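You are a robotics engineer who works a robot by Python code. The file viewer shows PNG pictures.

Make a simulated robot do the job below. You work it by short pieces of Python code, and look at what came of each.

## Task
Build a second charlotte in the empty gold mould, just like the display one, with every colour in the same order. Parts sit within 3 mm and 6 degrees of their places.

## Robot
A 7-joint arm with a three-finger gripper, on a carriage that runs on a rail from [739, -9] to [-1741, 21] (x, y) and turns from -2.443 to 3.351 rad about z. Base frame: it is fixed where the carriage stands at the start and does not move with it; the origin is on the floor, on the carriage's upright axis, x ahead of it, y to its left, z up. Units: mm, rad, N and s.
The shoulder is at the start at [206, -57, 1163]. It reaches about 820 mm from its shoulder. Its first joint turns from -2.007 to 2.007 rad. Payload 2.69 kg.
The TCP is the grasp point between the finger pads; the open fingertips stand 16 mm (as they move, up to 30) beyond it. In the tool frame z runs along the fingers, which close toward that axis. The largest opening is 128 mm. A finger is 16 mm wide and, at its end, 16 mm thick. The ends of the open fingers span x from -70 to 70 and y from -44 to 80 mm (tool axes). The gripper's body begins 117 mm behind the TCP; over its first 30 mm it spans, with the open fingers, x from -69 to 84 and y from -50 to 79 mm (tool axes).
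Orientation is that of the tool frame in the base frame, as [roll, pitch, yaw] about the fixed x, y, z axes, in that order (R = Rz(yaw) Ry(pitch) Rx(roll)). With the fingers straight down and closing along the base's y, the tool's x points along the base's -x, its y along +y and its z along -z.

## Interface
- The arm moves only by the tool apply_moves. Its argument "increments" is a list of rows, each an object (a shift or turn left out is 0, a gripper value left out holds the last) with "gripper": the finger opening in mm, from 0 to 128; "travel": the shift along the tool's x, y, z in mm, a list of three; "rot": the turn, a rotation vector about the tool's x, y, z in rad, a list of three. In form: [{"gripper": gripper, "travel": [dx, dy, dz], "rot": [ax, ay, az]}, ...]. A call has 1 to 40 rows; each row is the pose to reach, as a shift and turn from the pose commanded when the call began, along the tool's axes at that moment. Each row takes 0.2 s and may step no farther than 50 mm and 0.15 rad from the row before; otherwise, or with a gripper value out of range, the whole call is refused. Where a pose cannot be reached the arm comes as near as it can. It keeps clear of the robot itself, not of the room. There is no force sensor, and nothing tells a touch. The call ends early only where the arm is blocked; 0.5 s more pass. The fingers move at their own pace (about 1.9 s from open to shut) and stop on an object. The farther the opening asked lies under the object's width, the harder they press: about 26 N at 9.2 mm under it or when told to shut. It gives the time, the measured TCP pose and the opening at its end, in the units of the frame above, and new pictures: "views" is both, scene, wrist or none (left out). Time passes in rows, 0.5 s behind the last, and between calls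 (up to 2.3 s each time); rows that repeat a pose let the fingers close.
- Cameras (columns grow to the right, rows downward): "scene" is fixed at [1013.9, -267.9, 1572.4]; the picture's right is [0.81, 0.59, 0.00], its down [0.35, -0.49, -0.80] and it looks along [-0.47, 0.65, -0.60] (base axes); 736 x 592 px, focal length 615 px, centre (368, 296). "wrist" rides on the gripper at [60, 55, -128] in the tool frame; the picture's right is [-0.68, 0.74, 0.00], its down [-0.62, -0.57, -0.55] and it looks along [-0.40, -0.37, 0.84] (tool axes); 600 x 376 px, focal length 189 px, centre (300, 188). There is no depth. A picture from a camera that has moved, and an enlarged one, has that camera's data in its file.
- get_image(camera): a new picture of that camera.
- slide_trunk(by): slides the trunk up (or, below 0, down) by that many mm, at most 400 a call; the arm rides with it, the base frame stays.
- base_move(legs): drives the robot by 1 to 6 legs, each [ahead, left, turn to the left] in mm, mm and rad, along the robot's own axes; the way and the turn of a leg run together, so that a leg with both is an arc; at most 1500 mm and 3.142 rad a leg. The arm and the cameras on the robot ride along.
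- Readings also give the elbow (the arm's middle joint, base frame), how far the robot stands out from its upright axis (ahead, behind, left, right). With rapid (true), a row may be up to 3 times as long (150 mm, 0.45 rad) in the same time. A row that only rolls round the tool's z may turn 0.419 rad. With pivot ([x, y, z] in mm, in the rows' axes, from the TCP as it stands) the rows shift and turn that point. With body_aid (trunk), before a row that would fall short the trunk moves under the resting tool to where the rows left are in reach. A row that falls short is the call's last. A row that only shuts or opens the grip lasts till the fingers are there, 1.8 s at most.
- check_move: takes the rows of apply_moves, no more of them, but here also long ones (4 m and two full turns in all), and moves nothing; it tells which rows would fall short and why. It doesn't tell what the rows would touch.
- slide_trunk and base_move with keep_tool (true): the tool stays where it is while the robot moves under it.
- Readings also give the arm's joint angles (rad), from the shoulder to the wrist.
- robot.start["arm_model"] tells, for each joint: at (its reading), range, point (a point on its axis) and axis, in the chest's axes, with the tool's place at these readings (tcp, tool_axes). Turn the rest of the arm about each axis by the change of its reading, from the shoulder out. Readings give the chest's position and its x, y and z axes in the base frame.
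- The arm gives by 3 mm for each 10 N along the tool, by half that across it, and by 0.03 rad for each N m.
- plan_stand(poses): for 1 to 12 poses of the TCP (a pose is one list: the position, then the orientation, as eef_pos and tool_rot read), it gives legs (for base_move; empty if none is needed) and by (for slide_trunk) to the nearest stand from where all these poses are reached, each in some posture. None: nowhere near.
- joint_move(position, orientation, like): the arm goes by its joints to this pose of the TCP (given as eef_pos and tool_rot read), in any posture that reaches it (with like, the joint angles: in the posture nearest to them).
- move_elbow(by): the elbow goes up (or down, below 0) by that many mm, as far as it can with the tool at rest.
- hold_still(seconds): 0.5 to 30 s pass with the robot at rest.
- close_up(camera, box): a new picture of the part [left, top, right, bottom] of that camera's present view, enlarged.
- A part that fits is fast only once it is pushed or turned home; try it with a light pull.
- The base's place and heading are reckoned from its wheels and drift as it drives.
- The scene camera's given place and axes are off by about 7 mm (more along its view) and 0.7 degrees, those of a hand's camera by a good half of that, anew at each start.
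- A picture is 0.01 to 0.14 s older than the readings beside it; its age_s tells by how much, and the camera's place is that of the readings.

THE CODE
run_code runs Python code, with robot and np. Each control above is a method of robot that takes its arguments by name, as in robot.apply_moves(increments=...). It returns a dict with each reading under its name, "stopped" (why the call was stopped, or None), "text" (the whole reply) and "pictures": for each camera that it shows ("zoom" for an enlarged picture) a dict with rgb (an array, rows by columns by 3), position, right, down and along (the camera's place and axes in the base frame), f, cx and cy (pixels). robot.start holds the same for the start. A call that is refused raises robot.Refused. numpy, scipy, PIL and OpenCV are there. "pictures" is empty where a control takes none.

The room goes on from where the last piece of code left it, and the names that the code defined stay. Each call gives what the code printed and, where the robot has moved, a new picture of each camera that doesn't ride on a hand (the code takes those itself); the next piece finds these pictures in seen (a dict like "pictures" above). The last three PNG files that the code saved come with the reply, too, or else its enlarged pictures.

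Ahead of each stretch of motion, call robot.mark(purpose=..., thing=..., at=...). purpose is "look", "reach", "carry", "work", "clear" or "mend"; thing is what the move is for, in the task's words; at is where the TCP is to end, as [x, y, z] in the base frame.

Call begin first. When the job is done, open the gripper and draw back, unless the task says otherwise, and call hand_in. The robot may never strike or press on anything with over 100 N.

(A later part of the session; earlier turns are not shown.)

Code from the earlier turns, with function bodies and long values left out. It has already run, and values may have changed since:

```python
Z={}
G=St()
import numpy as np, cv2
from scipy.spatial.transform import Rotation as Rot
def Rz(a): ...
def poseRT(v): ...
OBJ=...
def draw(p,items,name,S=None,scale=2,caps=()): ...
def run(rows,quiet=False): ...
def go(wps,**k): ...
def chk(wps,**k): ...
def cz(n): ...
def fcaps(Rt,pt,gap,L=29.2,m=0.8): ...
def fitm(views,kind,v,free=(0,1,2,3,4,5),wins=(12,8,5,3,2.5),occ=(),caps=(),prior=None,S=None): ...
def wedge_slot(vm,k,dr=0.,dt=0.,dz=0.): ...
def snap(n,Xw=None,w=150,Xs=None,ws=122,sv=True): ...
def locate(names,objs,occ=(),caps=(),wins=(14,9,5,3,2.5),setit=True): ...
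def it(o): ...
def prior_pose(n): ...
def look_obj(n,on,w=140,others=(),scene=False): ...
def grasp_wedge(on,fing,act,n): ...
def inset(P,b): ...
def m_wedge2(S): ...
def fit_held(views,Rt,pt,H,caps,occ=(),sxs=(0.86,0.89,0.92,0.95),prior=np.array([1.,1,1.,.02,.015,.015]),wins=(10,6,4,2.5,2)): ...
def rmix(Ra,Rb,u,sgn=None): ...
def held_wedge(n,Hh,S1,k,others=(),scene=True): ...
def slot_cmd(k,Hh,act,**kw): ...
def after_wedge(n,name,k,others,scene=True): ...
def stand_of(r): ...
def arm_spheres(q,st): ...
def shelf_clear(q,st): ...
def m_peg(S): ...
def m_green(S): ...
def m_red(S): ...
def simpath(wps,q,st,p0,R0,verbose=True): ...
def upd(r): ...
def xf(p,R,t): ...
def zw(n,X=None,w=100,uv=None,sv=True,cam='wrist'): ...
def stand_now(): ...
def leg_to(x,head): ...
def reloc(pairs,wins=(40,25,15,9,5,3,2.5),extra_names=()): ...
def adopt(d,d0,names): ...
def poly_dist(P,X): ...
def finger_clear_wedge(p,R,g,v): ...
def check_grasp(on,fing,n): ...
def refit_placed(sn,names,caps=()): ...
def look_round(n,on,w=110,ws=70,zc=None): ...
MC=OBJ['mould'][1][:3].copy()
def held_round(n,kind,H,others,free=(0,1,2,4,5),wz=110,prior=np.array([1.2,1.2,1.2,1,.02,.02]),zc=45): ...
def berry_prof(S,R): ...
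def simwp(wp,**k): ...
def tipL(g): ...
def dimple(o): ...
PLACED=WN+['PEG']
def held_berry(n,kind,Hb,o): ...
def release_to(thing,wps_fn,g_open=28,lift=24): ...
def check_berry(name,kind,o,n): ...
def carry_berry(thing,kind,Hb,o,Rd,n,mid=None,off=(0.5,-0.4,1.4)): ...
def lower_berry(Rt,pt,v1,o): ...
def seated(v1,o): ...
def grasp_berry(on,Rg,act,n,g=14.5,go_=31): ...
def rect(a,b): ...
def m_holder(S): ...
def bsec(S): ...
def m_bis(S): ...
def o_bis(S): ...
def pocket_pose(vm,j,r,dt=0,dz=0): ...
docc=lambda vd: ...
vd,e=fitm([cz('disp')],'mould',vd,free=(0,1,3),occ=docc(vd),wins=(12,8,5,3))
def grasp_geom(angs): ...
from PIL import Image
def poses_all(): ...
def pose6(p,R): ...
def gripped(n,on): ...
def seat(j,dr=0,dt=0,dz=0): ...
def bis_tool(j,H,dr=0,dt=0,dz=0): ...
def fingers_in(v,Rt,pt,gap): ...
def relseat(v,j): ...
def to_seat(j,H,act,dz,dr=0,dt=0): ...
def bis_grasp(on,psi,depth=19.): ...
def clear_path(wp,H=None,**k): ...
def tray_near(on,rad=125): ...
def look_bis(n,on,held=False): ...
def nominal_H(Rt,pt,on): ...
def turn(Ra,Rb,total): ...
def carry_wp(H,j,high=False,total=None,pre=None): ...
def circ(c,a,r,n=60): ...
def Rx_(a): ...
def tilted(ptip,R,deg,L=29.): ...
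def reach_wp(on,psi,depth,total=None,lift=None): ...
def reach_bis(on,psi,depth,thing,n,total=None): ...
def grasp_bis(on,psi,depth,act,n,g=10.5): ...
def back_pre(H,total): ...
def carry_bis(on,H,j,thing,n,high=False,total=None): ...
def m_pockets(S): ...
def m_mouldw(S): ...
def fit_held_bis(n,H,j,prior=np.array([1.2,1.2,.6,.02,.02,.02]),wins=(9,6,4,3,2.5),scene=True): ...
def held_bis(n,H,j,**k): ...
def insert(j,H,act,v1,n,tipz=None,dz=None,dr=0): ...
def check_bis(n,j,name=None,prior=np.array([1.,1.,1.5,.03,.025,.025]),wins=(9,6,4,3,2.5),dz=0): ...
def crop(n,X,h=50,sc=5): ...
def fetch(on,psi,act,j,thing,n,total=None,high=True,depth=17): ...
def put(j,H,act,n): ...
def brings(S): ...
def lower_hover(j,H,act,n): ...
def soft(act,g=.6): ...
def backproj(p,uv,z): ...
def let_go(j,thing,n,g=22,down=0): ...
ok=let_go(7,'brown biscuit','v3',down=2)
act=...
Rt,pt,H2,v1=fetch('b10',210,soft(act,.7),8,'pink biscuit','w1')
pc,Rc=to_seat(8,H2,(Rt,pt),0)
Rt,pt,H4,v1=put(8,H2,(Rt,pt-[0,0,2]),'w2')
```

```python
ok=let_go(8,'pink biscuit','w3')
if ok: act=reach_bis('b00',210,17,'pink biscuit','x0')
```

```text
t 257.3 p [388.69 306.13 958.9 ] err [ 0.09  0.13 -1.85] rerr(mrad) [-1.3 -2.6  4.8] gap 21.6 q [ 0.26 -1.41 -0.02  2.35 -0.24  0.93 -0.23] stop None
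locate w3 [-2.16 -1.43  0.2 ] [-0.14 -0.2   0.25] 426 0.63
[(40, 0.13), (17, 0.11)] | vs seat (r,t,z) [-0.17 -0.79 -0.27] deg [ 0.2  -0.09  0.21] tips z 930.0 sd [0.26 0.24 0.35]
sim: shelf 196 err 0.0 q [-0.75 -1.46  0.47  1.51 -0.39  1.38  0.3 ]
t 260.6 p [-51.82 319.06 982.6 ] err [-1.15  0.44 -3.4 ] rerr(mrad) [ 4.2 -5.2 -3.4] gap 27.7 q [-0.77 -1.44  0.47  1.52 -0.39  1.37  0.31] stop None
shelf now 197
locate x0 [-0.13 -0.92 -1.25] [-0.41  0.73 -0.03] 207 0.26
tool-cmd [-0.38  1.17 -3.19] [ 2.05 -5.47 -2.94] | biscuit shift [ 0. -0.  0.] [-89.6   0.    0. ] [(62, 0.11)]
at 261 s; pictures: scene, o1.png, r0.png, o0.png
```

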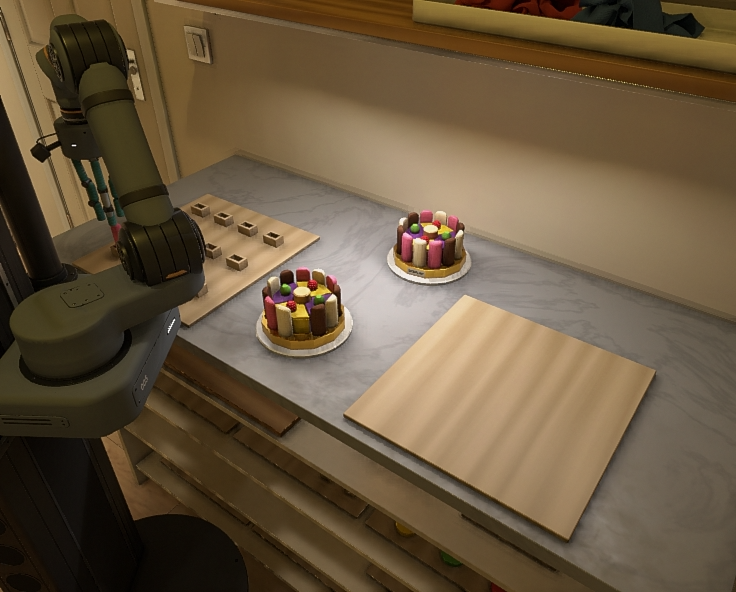

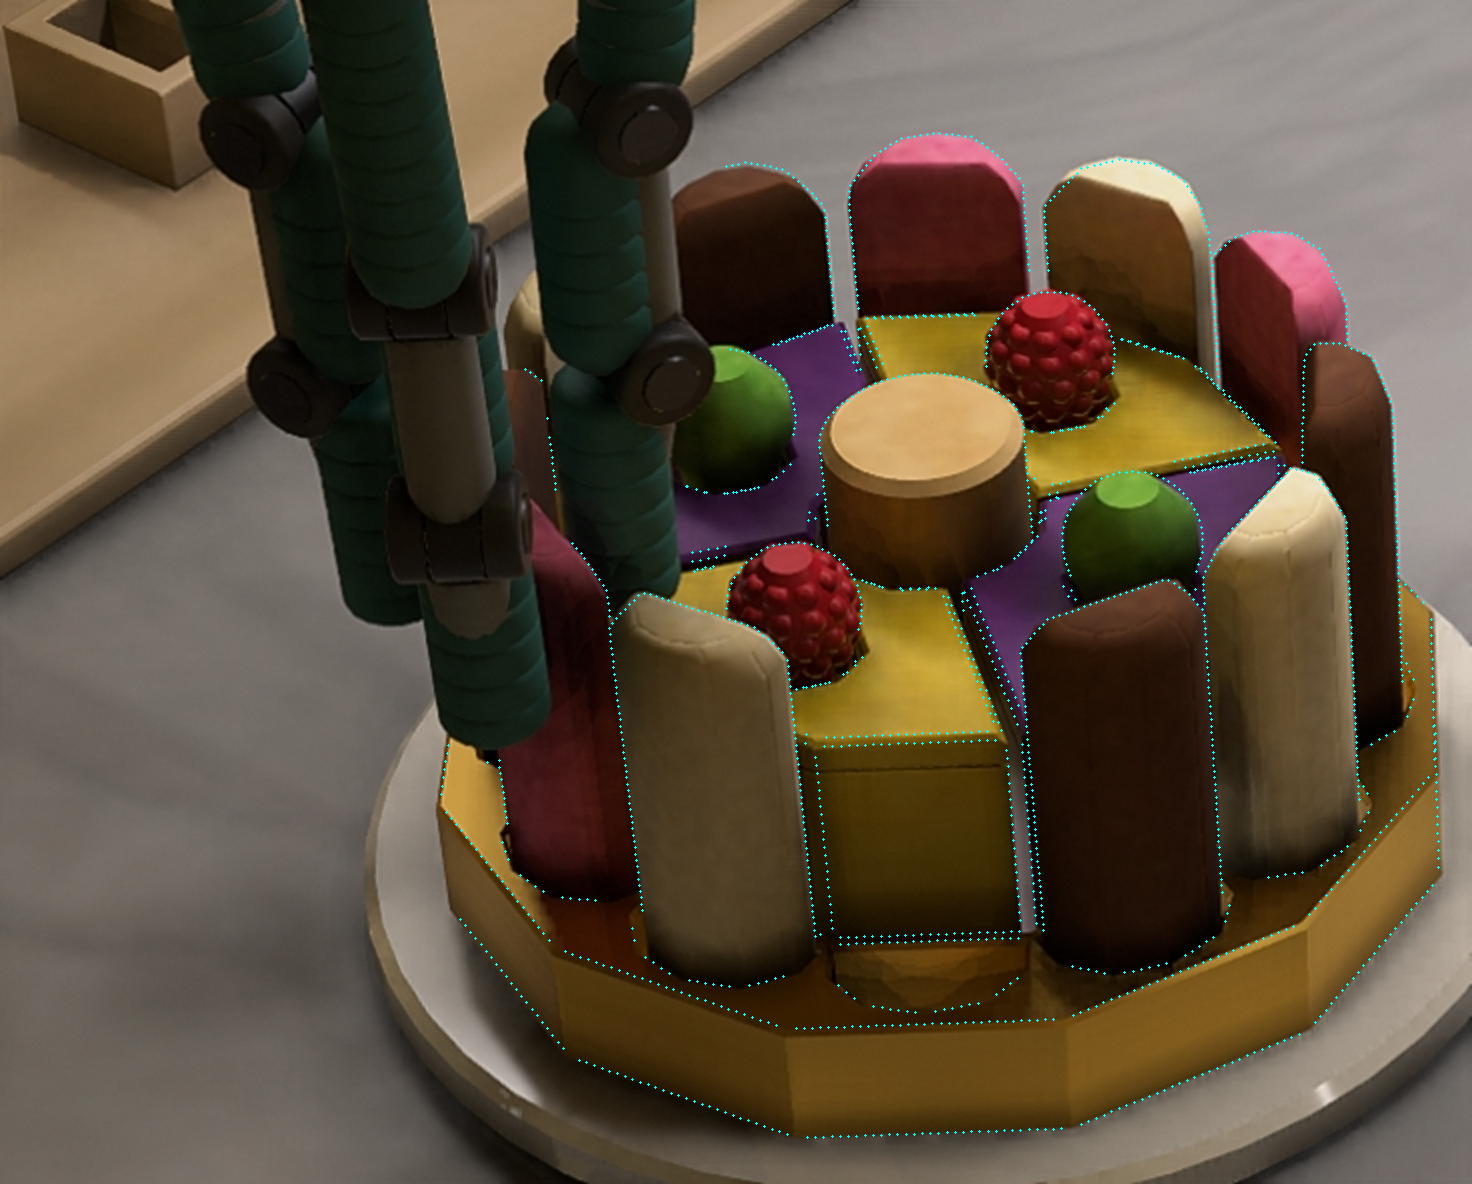

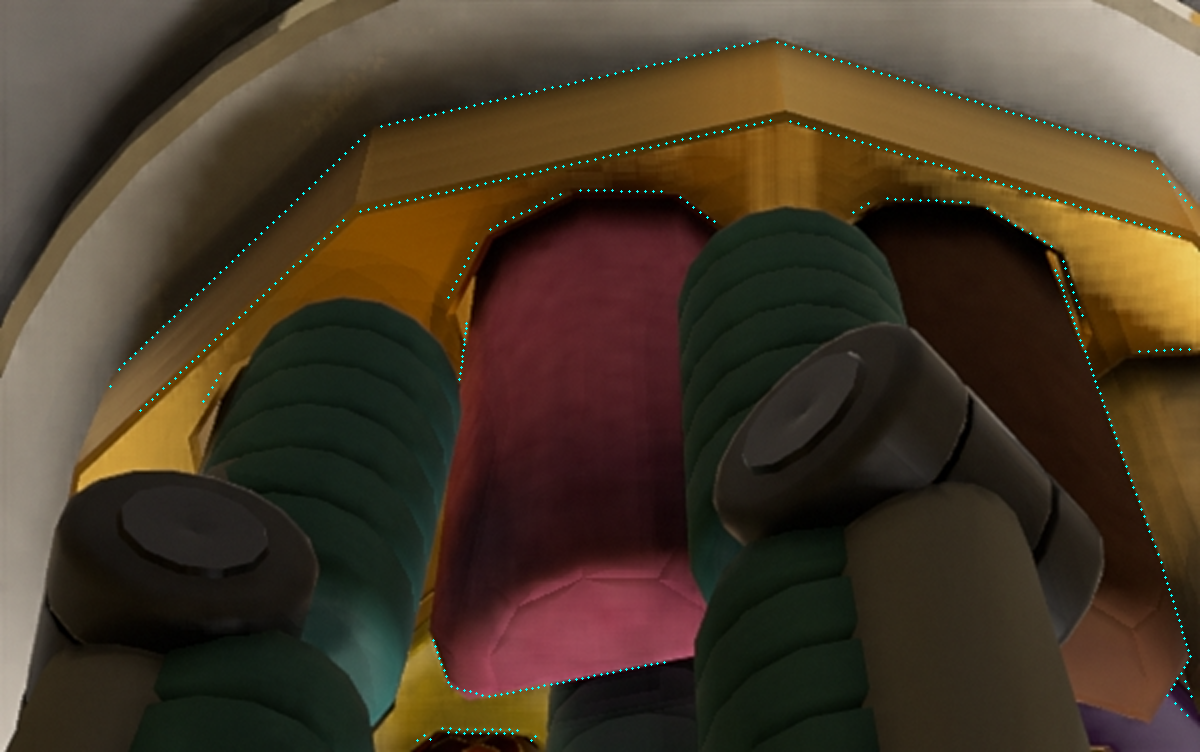

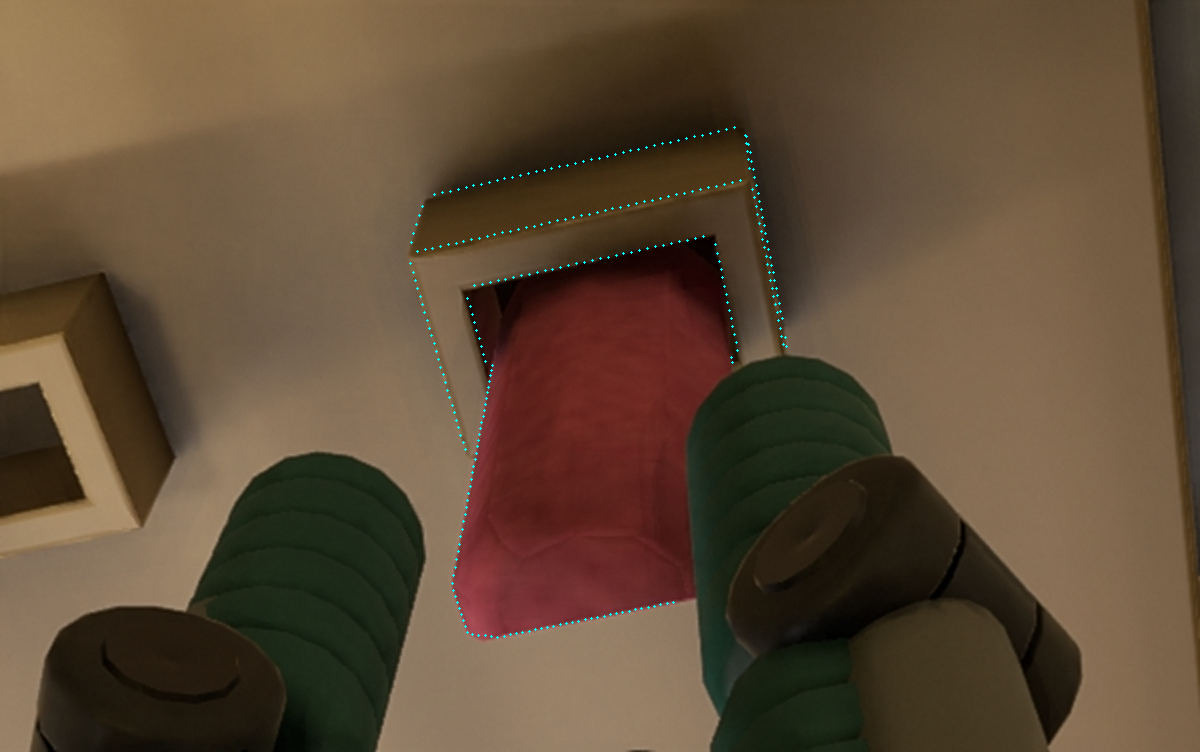

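```python
Rt,pt,H2,v1=fetch('b00',210,soft(act,.6),10,'pink biscuit','x1')
pc,Rc=to_seat(10,H2,(Rt,pt),0);r=chk([(pc,Rc,None,15)])
```

```text
sim: shelf 197 err 0.0 q [-0.73 -1.48  0.5   1.56 -0.35  1.27  0.33]
t 262.3 p [-50.52 317.46 959.  ] err [-0.09 -0.45 -2.27] rerr(mrad) [-2.6 -2.6 -1.8] gap 15.9 q [-0.73 -1.48  0.5   1.56 -0.35  1.27  0.33] stop None
locate x1g [ 0.86 -1.4   0.12] [-0.49 -0.37 -0.56] 134 0.3
tool-cmd [ 0.52  1.28 -1.98] [-2.11 -0.94 -2.99] | biscuit shift [0.07 0.12 0.01] [-90.6  -0.2   0.2] [(24, 0.23)]
[[16.2, -13.2, 61.4], [15.8, 14.4, 61.4], [-7.9, 0.2, 61.4]] gap 15.9
nominal [-1.42 -0.82 89.39] measured [-1.52 -0.33 89.38] [-0.05  0.03  0.92]
sim: shelf 194 err 0.0 q [ 0.29 -1.16 -0.09  2.01 -0.41  1.44 -1.73]
17 rows: [-51, 319, 876] [-51, 319, 888] [-48, 319, 907] [-38, 319, 936] [-7, 319, 959] [36, 319, 959] [80, 319, 960] [123, 319, 960] [167, 319, 961] [210, 318, 961] [250, 318, 960] [289, 318, 960] [327, 318, 959] [366, 318, 958] [405, 318, 958] [439, 318, 957] [452, 317, 957]
t 266.2 p [ 454.09  314.95 1045.8 ] err [ 1.12 -1.39 -0.52] rerr(mrad) [ 2.1 -3.2 -0.3] gap 15.9 q [ 0.4  -1.3  -0.03  1.96 -0.41  1.44 -1.7 ] stop None
locate x1h [-0.11 -1.9  -0.95] [-0.27 -0.23 -0.17] 689 0.51
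tool-cmd [-0.25 -0.68 -1.9 ] [(83, 0.44), (96, 0.27)] | vs seat (r,t,z) [ 2.2  -0.44 84.47] deg [ 0.18 -0.06  0.01] | in hand [-1.27 -0.46 89.02] change [ 0.2   0.11 -0.37] [ 0.06  0.04 -0.09] tips z 1016.5 sd [0.09 0.1  0.17]
every row is in reach
at 266 s; pictures: scene, r0.png, o0.png, o1.png
```

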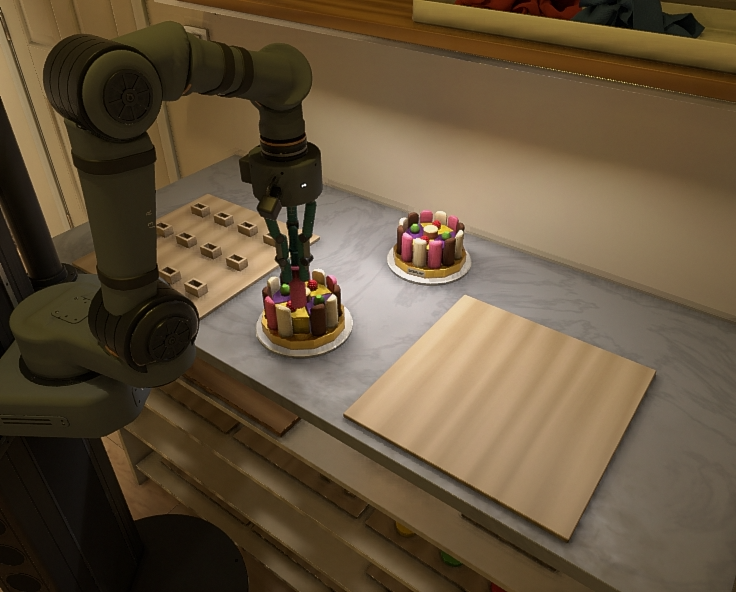

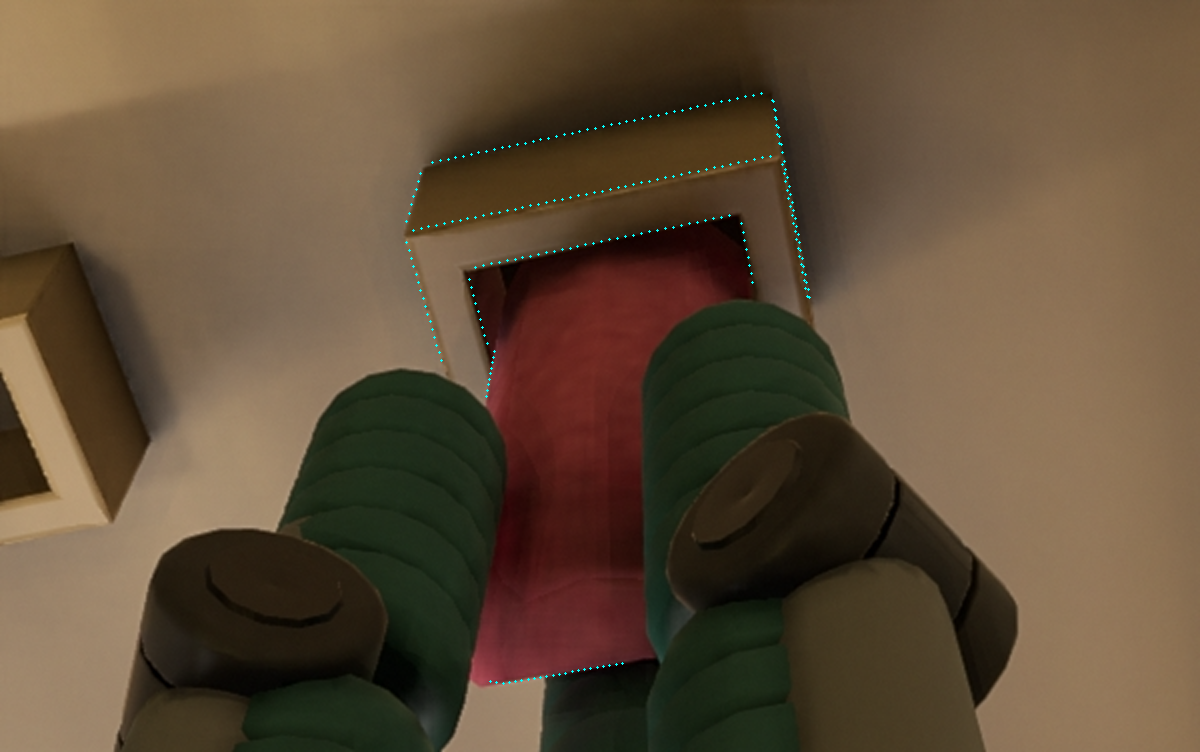

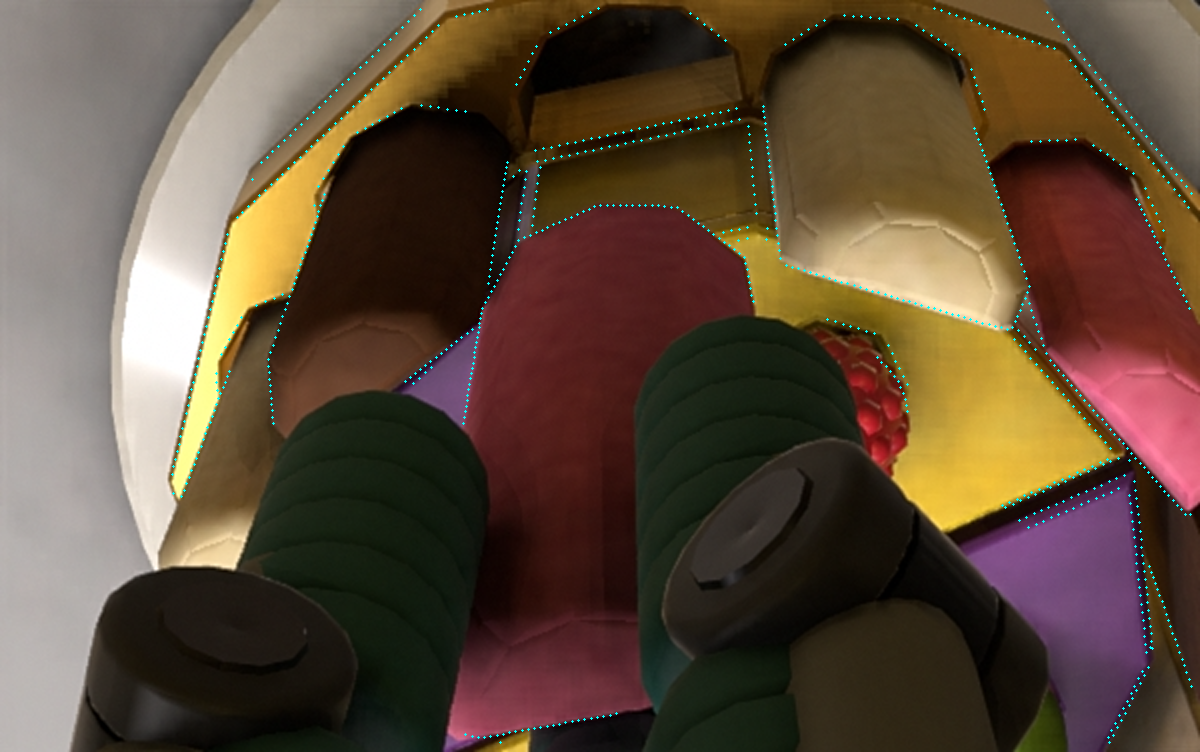

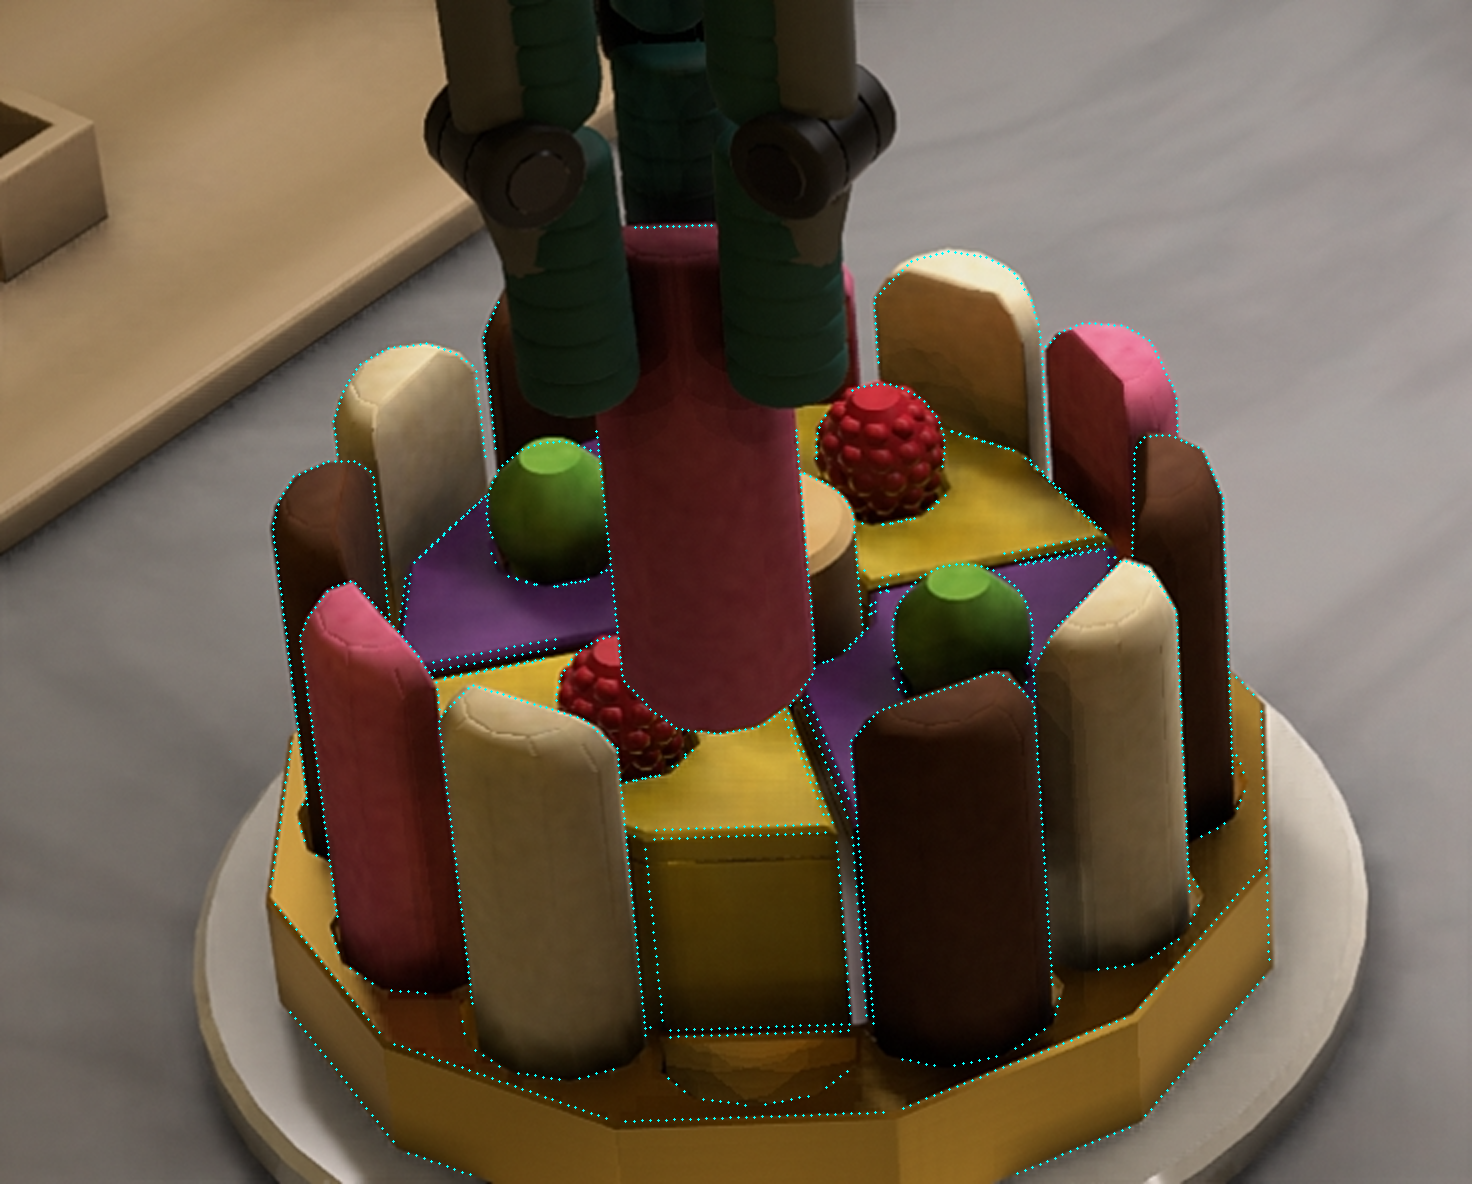

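```python
Rt,pt,H4,v1=put(10,H2,(Rt,pt),'x2')
```

```text
t 267.5 p [452.78 316.35 986.3 ] err [ 0.43 -1.44 -2.05] rerr(mrad) [ 3.1 -5.3  0.6] gap 15.9 q [ 0.42 -1.33  0.05  2.13 -0.31  1.13 -1.58] stop None
locate x2a [-0.6  -2.24 -0.92] [-0.42  0.48  0.31] 478 0.43
tool-cmd [-1.89 -0.76 -2.91] [(81, 0.38), (96, 0.46)] | vs seat (r,t,z) [-0.32 -1.36 25.3 ] deg [-0.02 -0.12 -0.03] | in hand [-1.25 -0.41 89.21] change [0.02 0.05 0.19] [-0.25 -0.02  0.07] tips z 957.5 sd [0.08 0.09 0.16]
t 269.1 p [455.78 318.15 960.9 ] err [ 2.08 -0.08 -2.35] rerr(mrad) [ 2.  -4.4  0. ] gap 15.9 q [ 0.43 -1.34  0.1   2.18 -0.27  1.   -1.55] stop None
locate x2b [-1.2  -2.06 -1.11] [-0.06  0.49  0.67] 424 0.35
tool-cmd [-0.52  0.03 -2.34] [(28, 0.15), (43, 0.22)] | vs seat (r,t,z) [-0.17  0.41  1.14] deg [-0.59  0.54 -0.72] | in hand [-2.1   0.29 88.84] change [-0.85  0.7  -0.37] [-0.17 -0.72  0.68] tips z 932.9 sd [0.24 0.35 0.39]
at 269 s; pictures: scene, r0.png, o0.png, o1.png
```

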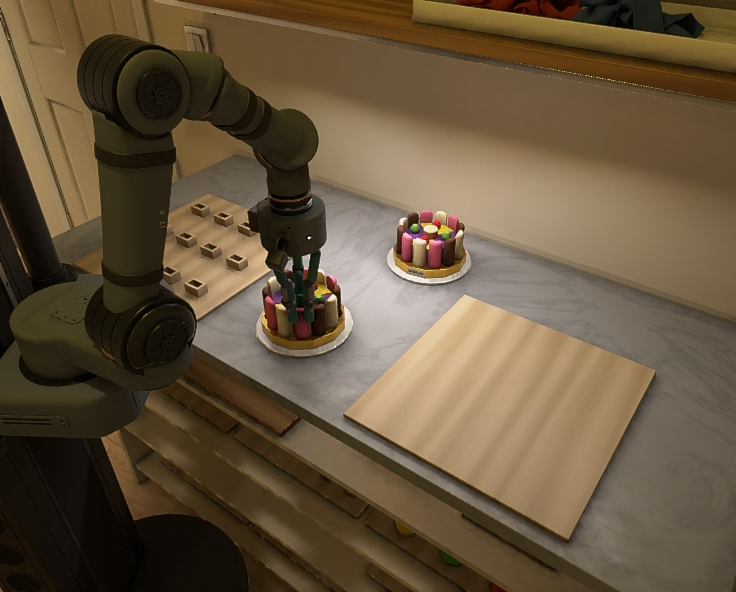

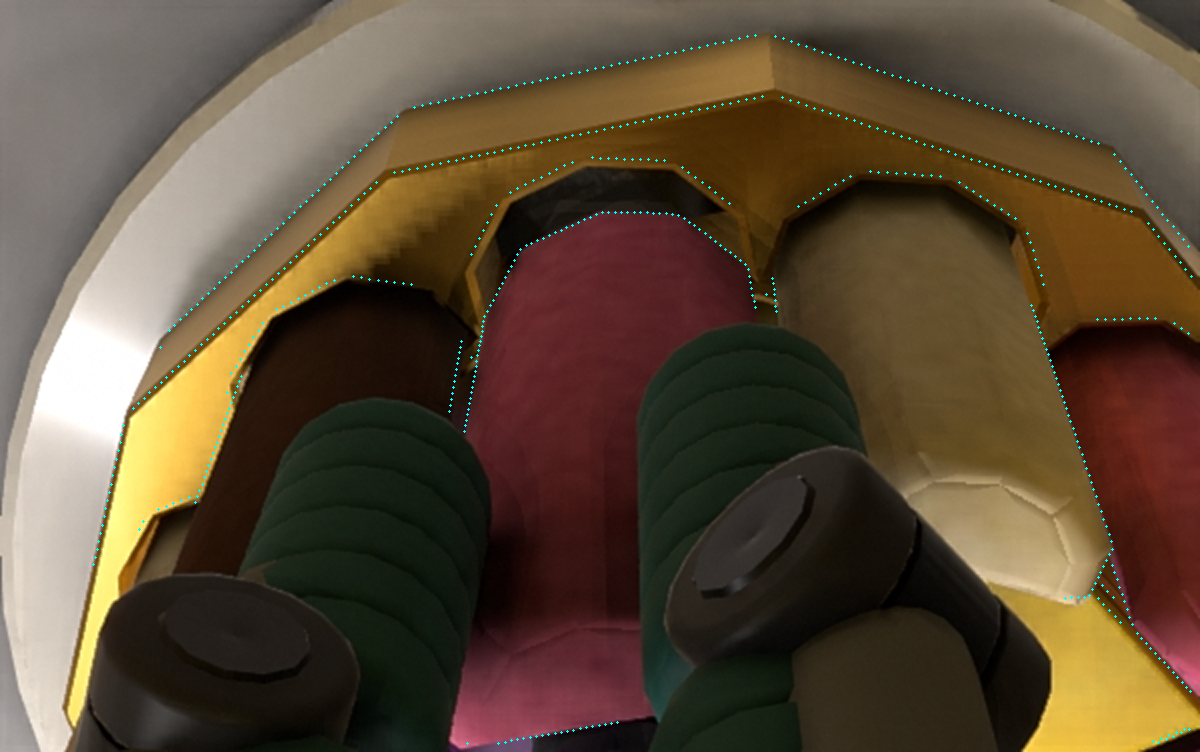

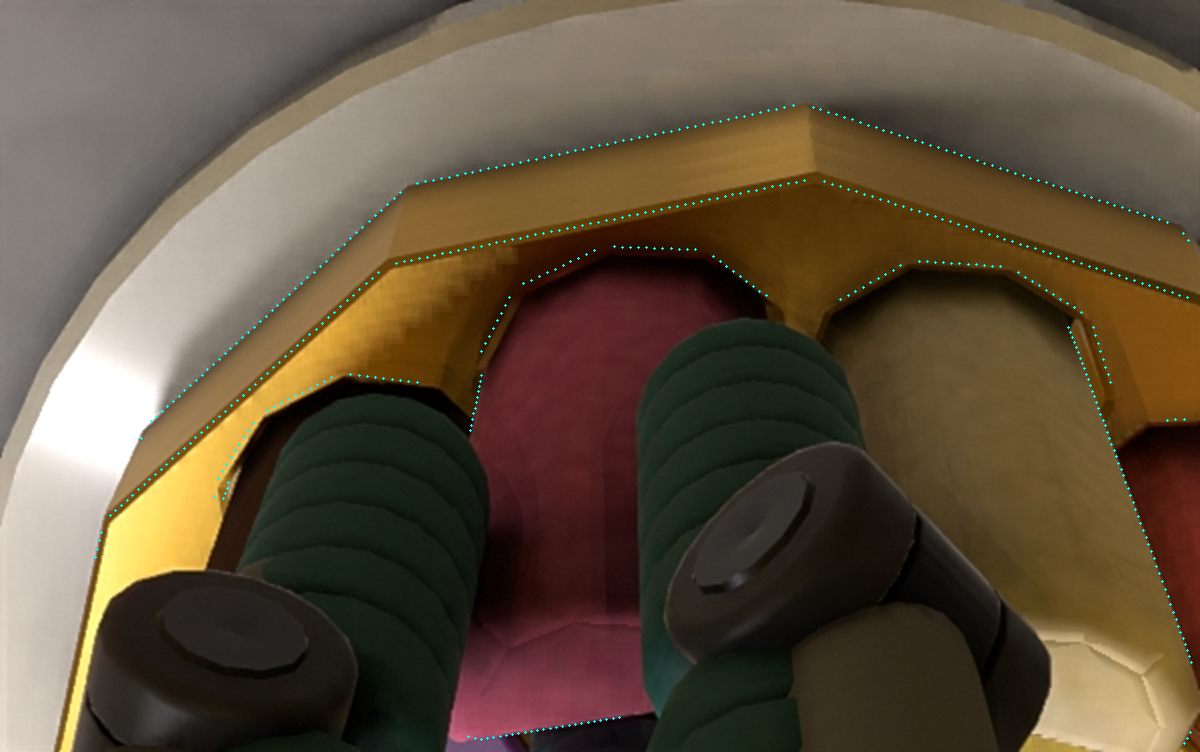

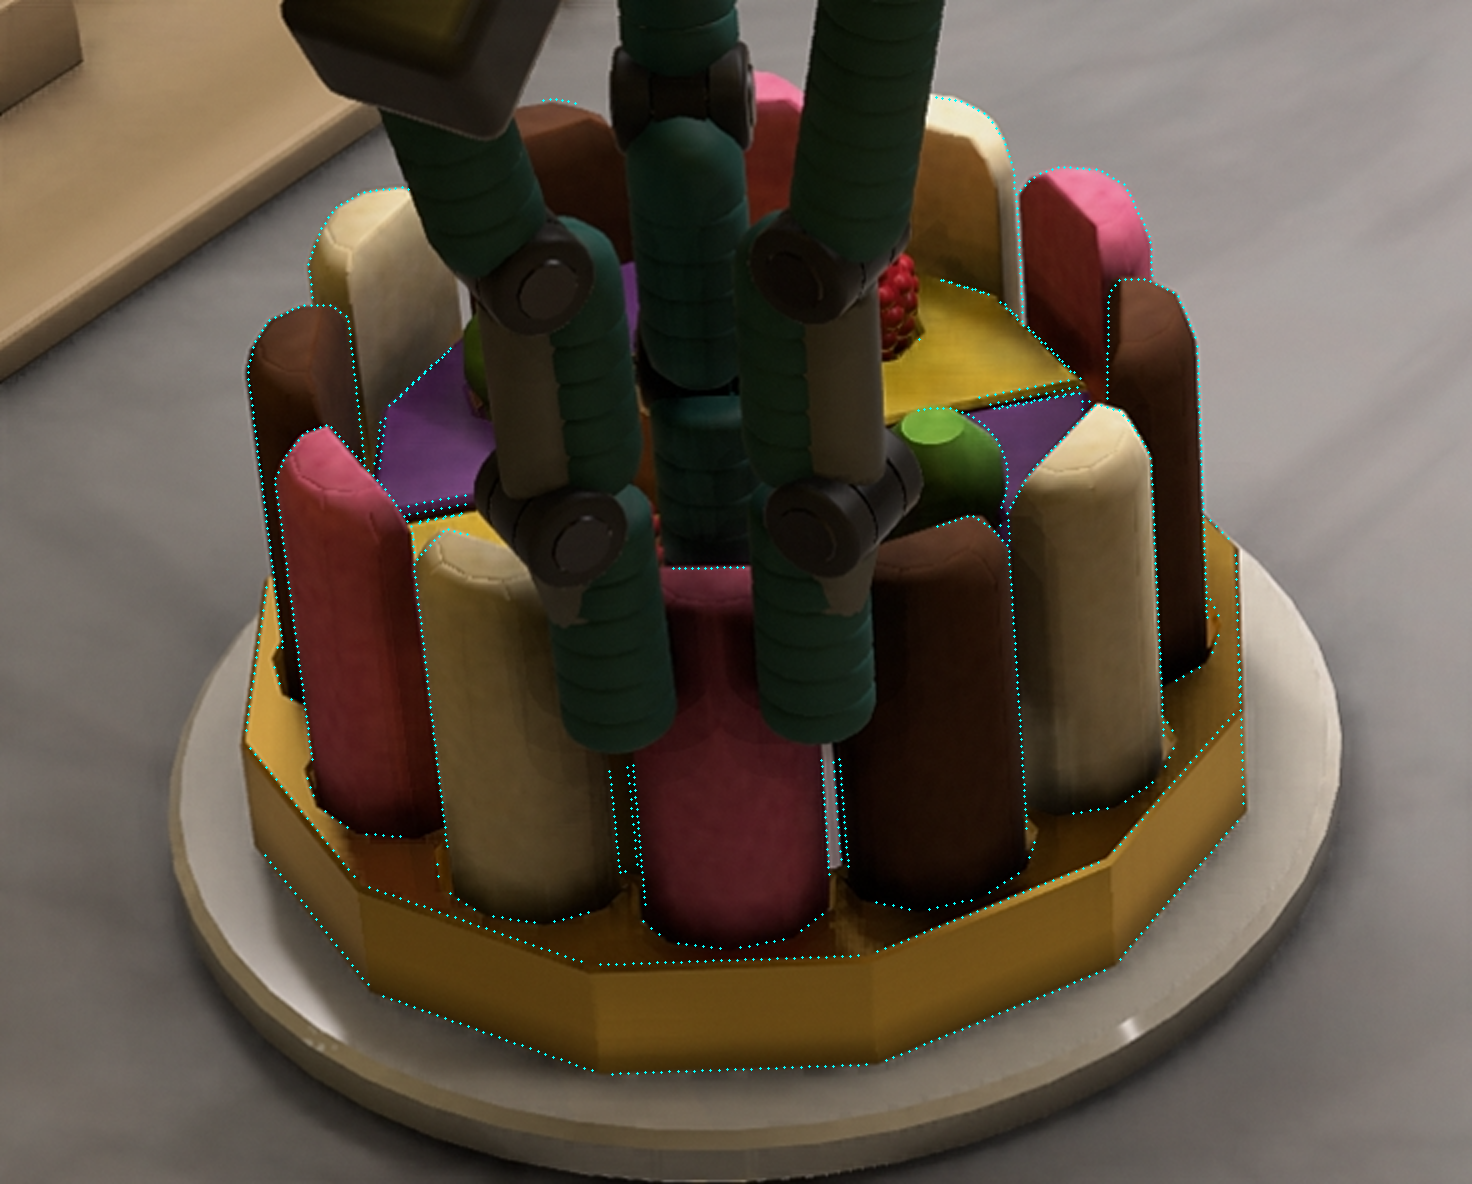

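```python
ok=let_go(10,'pink biscuit','x3',down=1.2)
if ok:
    p0=G.cp.copy();R0=G.cR.copy();pe=np.array([368.,432.,1090.])
    wp=[(np.r_[p0[:2],990],R0,None,14),(p0*[1,1,0]+[-8,10,1025],R0,60,30),(pe,R0,128,25)]
    assert simwp(wp)>40;r=chk(wp)
    robot.mark(purpose='clear',thing='charlotte',at=[float(x) for x in pe])
    go(wp)
    snap('fin',np.r_[MC[:2],925],200,Xs=np.r_[MC[:2],915],ws=122,sv=False)
    zw('find',np.r_[vd[:2],915],122,cam='scene',sv=False)
    for n_,f_ in (('fin','f0.png'),('fins','f1.png'),('find','f2.png')): Image.fromarray(cv2.resize(np.asarray(Z[n_]['rgb']).astype(np.uint8),None,fx=1.5,fy=1.5,interpolation=cv2.INTER_CUBIC)).save(f_)
```

```text
t 269.8 p [455.28 317.75 961.3 ] err [ 1.58 -0.48 -0.75] rerr(mrad) [ 1.6 -5.4 -2. ] gap 21.6 q [ 0.43 -1.33  0.11  2.18 -0.27  1.   -1.55] stop None
locate x3 [-0.73 -1.92  0.02] [0.48 0.59 0.68] 485 0.38
[(67, 0.28), (42, 0.17)] | vs seat (r,t,z) [-0.41  0.25  0.13] deg [ 0.19  0.19 -1.56] tips z 931.0 sd [0.21 0.33 0.27]
sim: shelf 80 err 0.0 q [ 0.04 -1.16  0.18  1.5  -0.54  1.75 -1.61]
every row is in reach
t 272.4 p [ 366.54  432.62 1088.2 ] err [-1.46  0.62 -1.8 ] rerr(mrad) [-3.9 -5.4  3. ] gap 128.2 q [ 0.02 -1.15  0.18  1.51 -0.54  1.75 -1.61] stop None
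at 272 s; pictures: scene, f0.png, f1.png, f2.png
```

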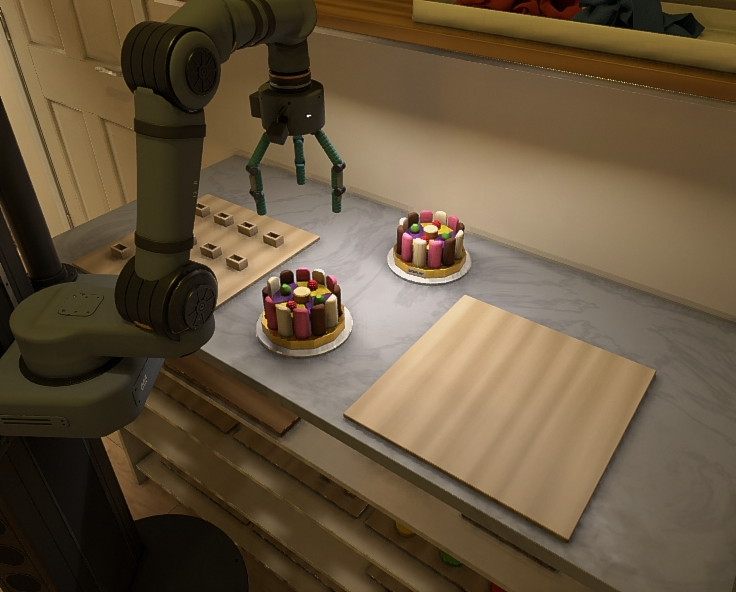

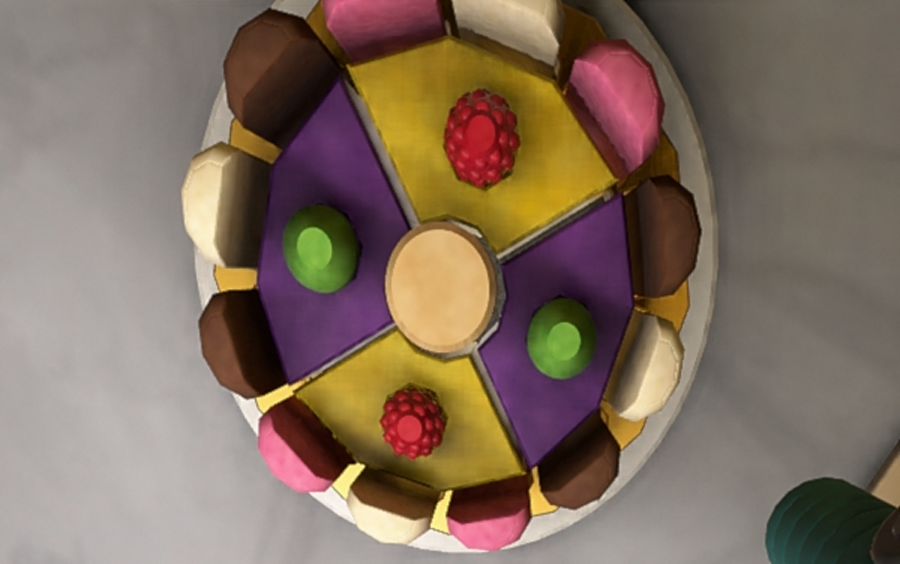

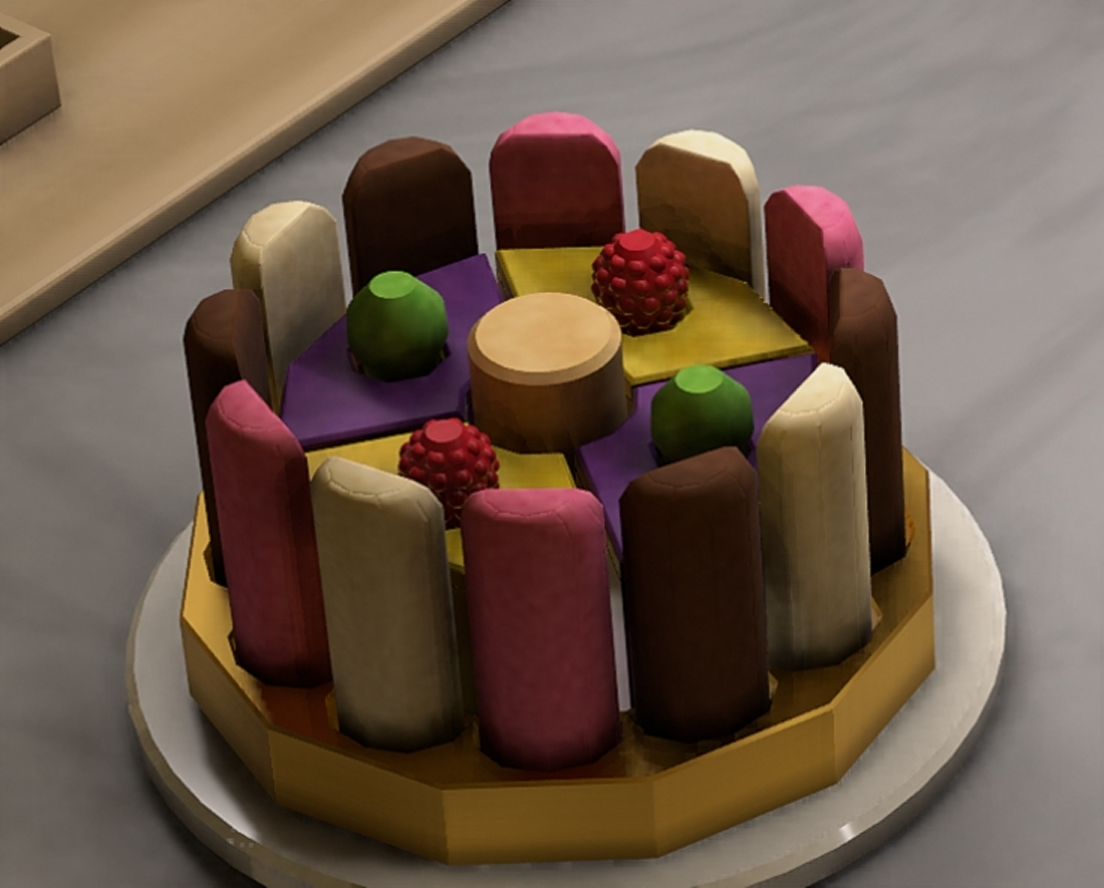

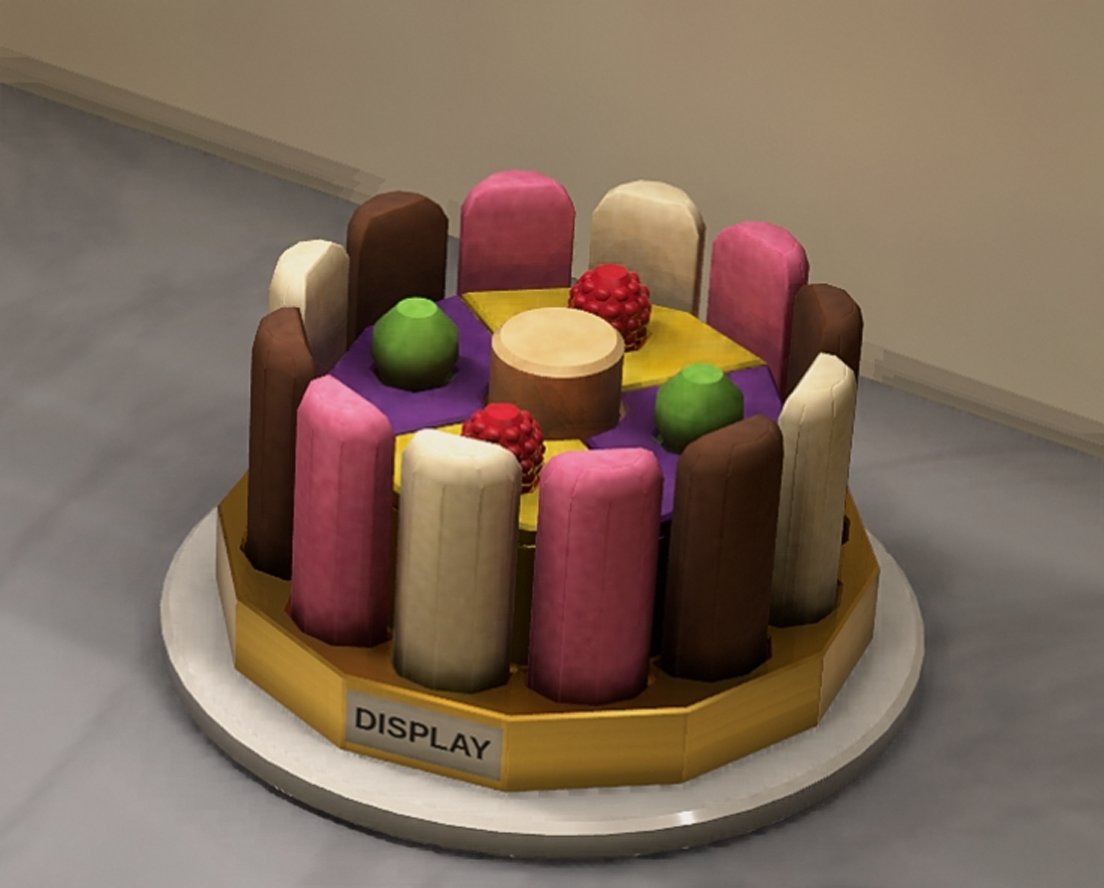

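```python
zw('finb',np.r_[MC[:2],925],290,sv=False)
Rt,pt=prior_pose('fin');caps=fcaps(Rt,pt,G.gap,L=16,m=3)
locate(['fin','finb'],['mouldw']+PLACED,caps=caps)
views=[cz('fin'),cz('finb'),cz('fins')];FIN={}
for o in PLACED:
    kind,v=OBJ[o];occ=[it(x) for x in ['mould']+PLACED if x!=o]
    free=(0,1,2,3,4,5) if kind in('bis','wedge') else ((0,1,2,4,5) if kind=='peg' else (0,1,2))
    v2,e=fitm(views,kind,v,free=free,wins=(5,3,2.5),occ=occ,caps=caps,prior=np.array([1,1,1,.04,.02,.02]));FIN[o]=v2
    if kind=='bis': a,b=relseat(v2,int(o[1:]))
    elif kind=='wedge':
        k={'P2':0,'Y1':1,'P1':2,'Y2':3}[o];Rd,td=wedge_slot(OBJ['mould'][1],k);R,t=poseRT(v2);a=Rd.T@(t-td);b=np.degrees(Rot.from_matrix(Rd.T@R).as_rotvec())
    elif kind=='peg': a=v2[:3]-MC;b=np.degrees(v2[4:])
    else:
        k=int(o[1]);Rd=Rz(OBJ['mould'][1][3]+k*np.pi/2);a=Rd.T@(v2[:3]-MC)-[34.6,0,50.5];b=np.zeros(1)
    print(o,np.round(a,1),np.round(b,1),e)
draw(views[1],[it('mould')]+[(OBJ[o][0],*poseRT(FIN[o])) for o in PLACED],'o0.png',caps=caps)
# the same layout drawn on the display
Rm,tm=poseRT(OBJ['mould'][1]);best=None
Rv,tv=poseRT(vd);print('display yaw',np.degrees(vd[3]))
k=np.round((OBJ['mould'][1][3]-vd[3])/(np.pi/6));Rv=Rv@Rz(k*np.pi/6);T_=Rv@Rm.T
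items=[('mould',Rv,tv)]+[(OBJ[o][0],T_@poseRT(FIN[o])[0],tv+T_@(poseRT(FIN[o])[1]-tm)) for o in PLACED]
draw(cz('find'),items,'o1.png')
```

```text
locate fin [ 0.1  -2.23 -0.73] [-1.39 -0.01 -0.3 ] 1733 0.5
P1 [-0.  -0.5  1.9] [-0.3 -0.1 -0.3] [(158, 0.38), (100, 0.5), (100, 0.27)]
Y1 [0.2 0.1 2. ] [ 0.3 -0.4  0. ] [(139, 0.48), (88, 0.41), (105, 0.35)]
P2 [-0.   0.8  1.9] [ 0.  -0.4  0.1] [(162, 0.52), (105, 0.61), (75, 0.35)]
Y2 [0.1 0.  1.5] [ 0.4 -0.8 -0.5] [(176, 0.59), (117, 0.61), (40, 0.39)]
PEG [ 1.4 -0.3  0.5] [ 0.1 -0.5] [(63, 0.19), (39, 0.24), (56, 0.18)]
G0 [-0.4  1.2 -0.4] [0.] [(44, 0.26), (30, 0.32), (36, 0.62)]
R1 [-0.1  0.   0.3] [0.] [(35, 0.61), (24, 0.42), (30, 0.89)]
G2 [-0.1 -0.4 -0.2] [0.] [(40, 0.6), (28, 0.5), (35, 0.83)]
R3 [-0.1  0.  -0.1] [0.] [(45, 0.51), (31, 0.4), (30, 0.56)]
B0 [ 0.1 -0.6 -0.2] [-0.2 -0.4 -0.7] [(40, 0.35), (28, 0.26), (66, 0.26)]
B9 [-0.3  0.5 -0.1] [ 0.1 -0.2  1.5] [(15, 0.17), (12, 0.25), (98, 0.15)]
B6 [ 0.6 -0.2 -0.1] [-0.4 -0.6  0.7] [(34, 0.36), (23, 0.38), (39, 0.33)]
B3 [-0.6 -0.2 -0.1] [-0.1  0.1 -0.6] [(30, 0.18), (21, 0.13), (39, 0.25)]
B1 [-0.5  0.6 -0.5] [-0.1 -0.2  0. ] [(35, 0.32), (24, 0.35), (65, 0.22)]
B4 [-0.  -0.2  0.1] [-0.  -0.1  0.6] [(30, 0.39), (21, 0.42), (53, 0.27)]
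B2 [ 0.1  0.  -0.1] [ 0.3 -0.2 -2.8] [(33, 0.38), (22, 0.4), (43, 0.2)]
B5 [-0.1 -0.6  0.1] [-0.3 -0.1 -0.3] [(30, 0.3), (21, 0.33), (55, 0.15)]
B11 [ 0.3 -1.  -0.1] [-0.3 -0.3 -4.4] [(46, 0.27), (32, 0.23), (99, 0.71)]
B7 [-0.3 -0.7 -0.2] [-0.1 -0.  -5.7] [(38, 0.34), (26, 0.24), (75, 0.08)]
B8 [-0.3 -0.8 -0. ] [-0.2  0.1  0.6] [(43, 0.3), (30, 0.23), (65, 0.13)]
B10 [-0.5  0.1  0.1] [-0.1  0.1 -2.1] [(14, 0.12), (13, 0.27), (99, 0.21)]
display yaw 10.122905554556272
at 272 s; pictures: o0.png, o1.png
```

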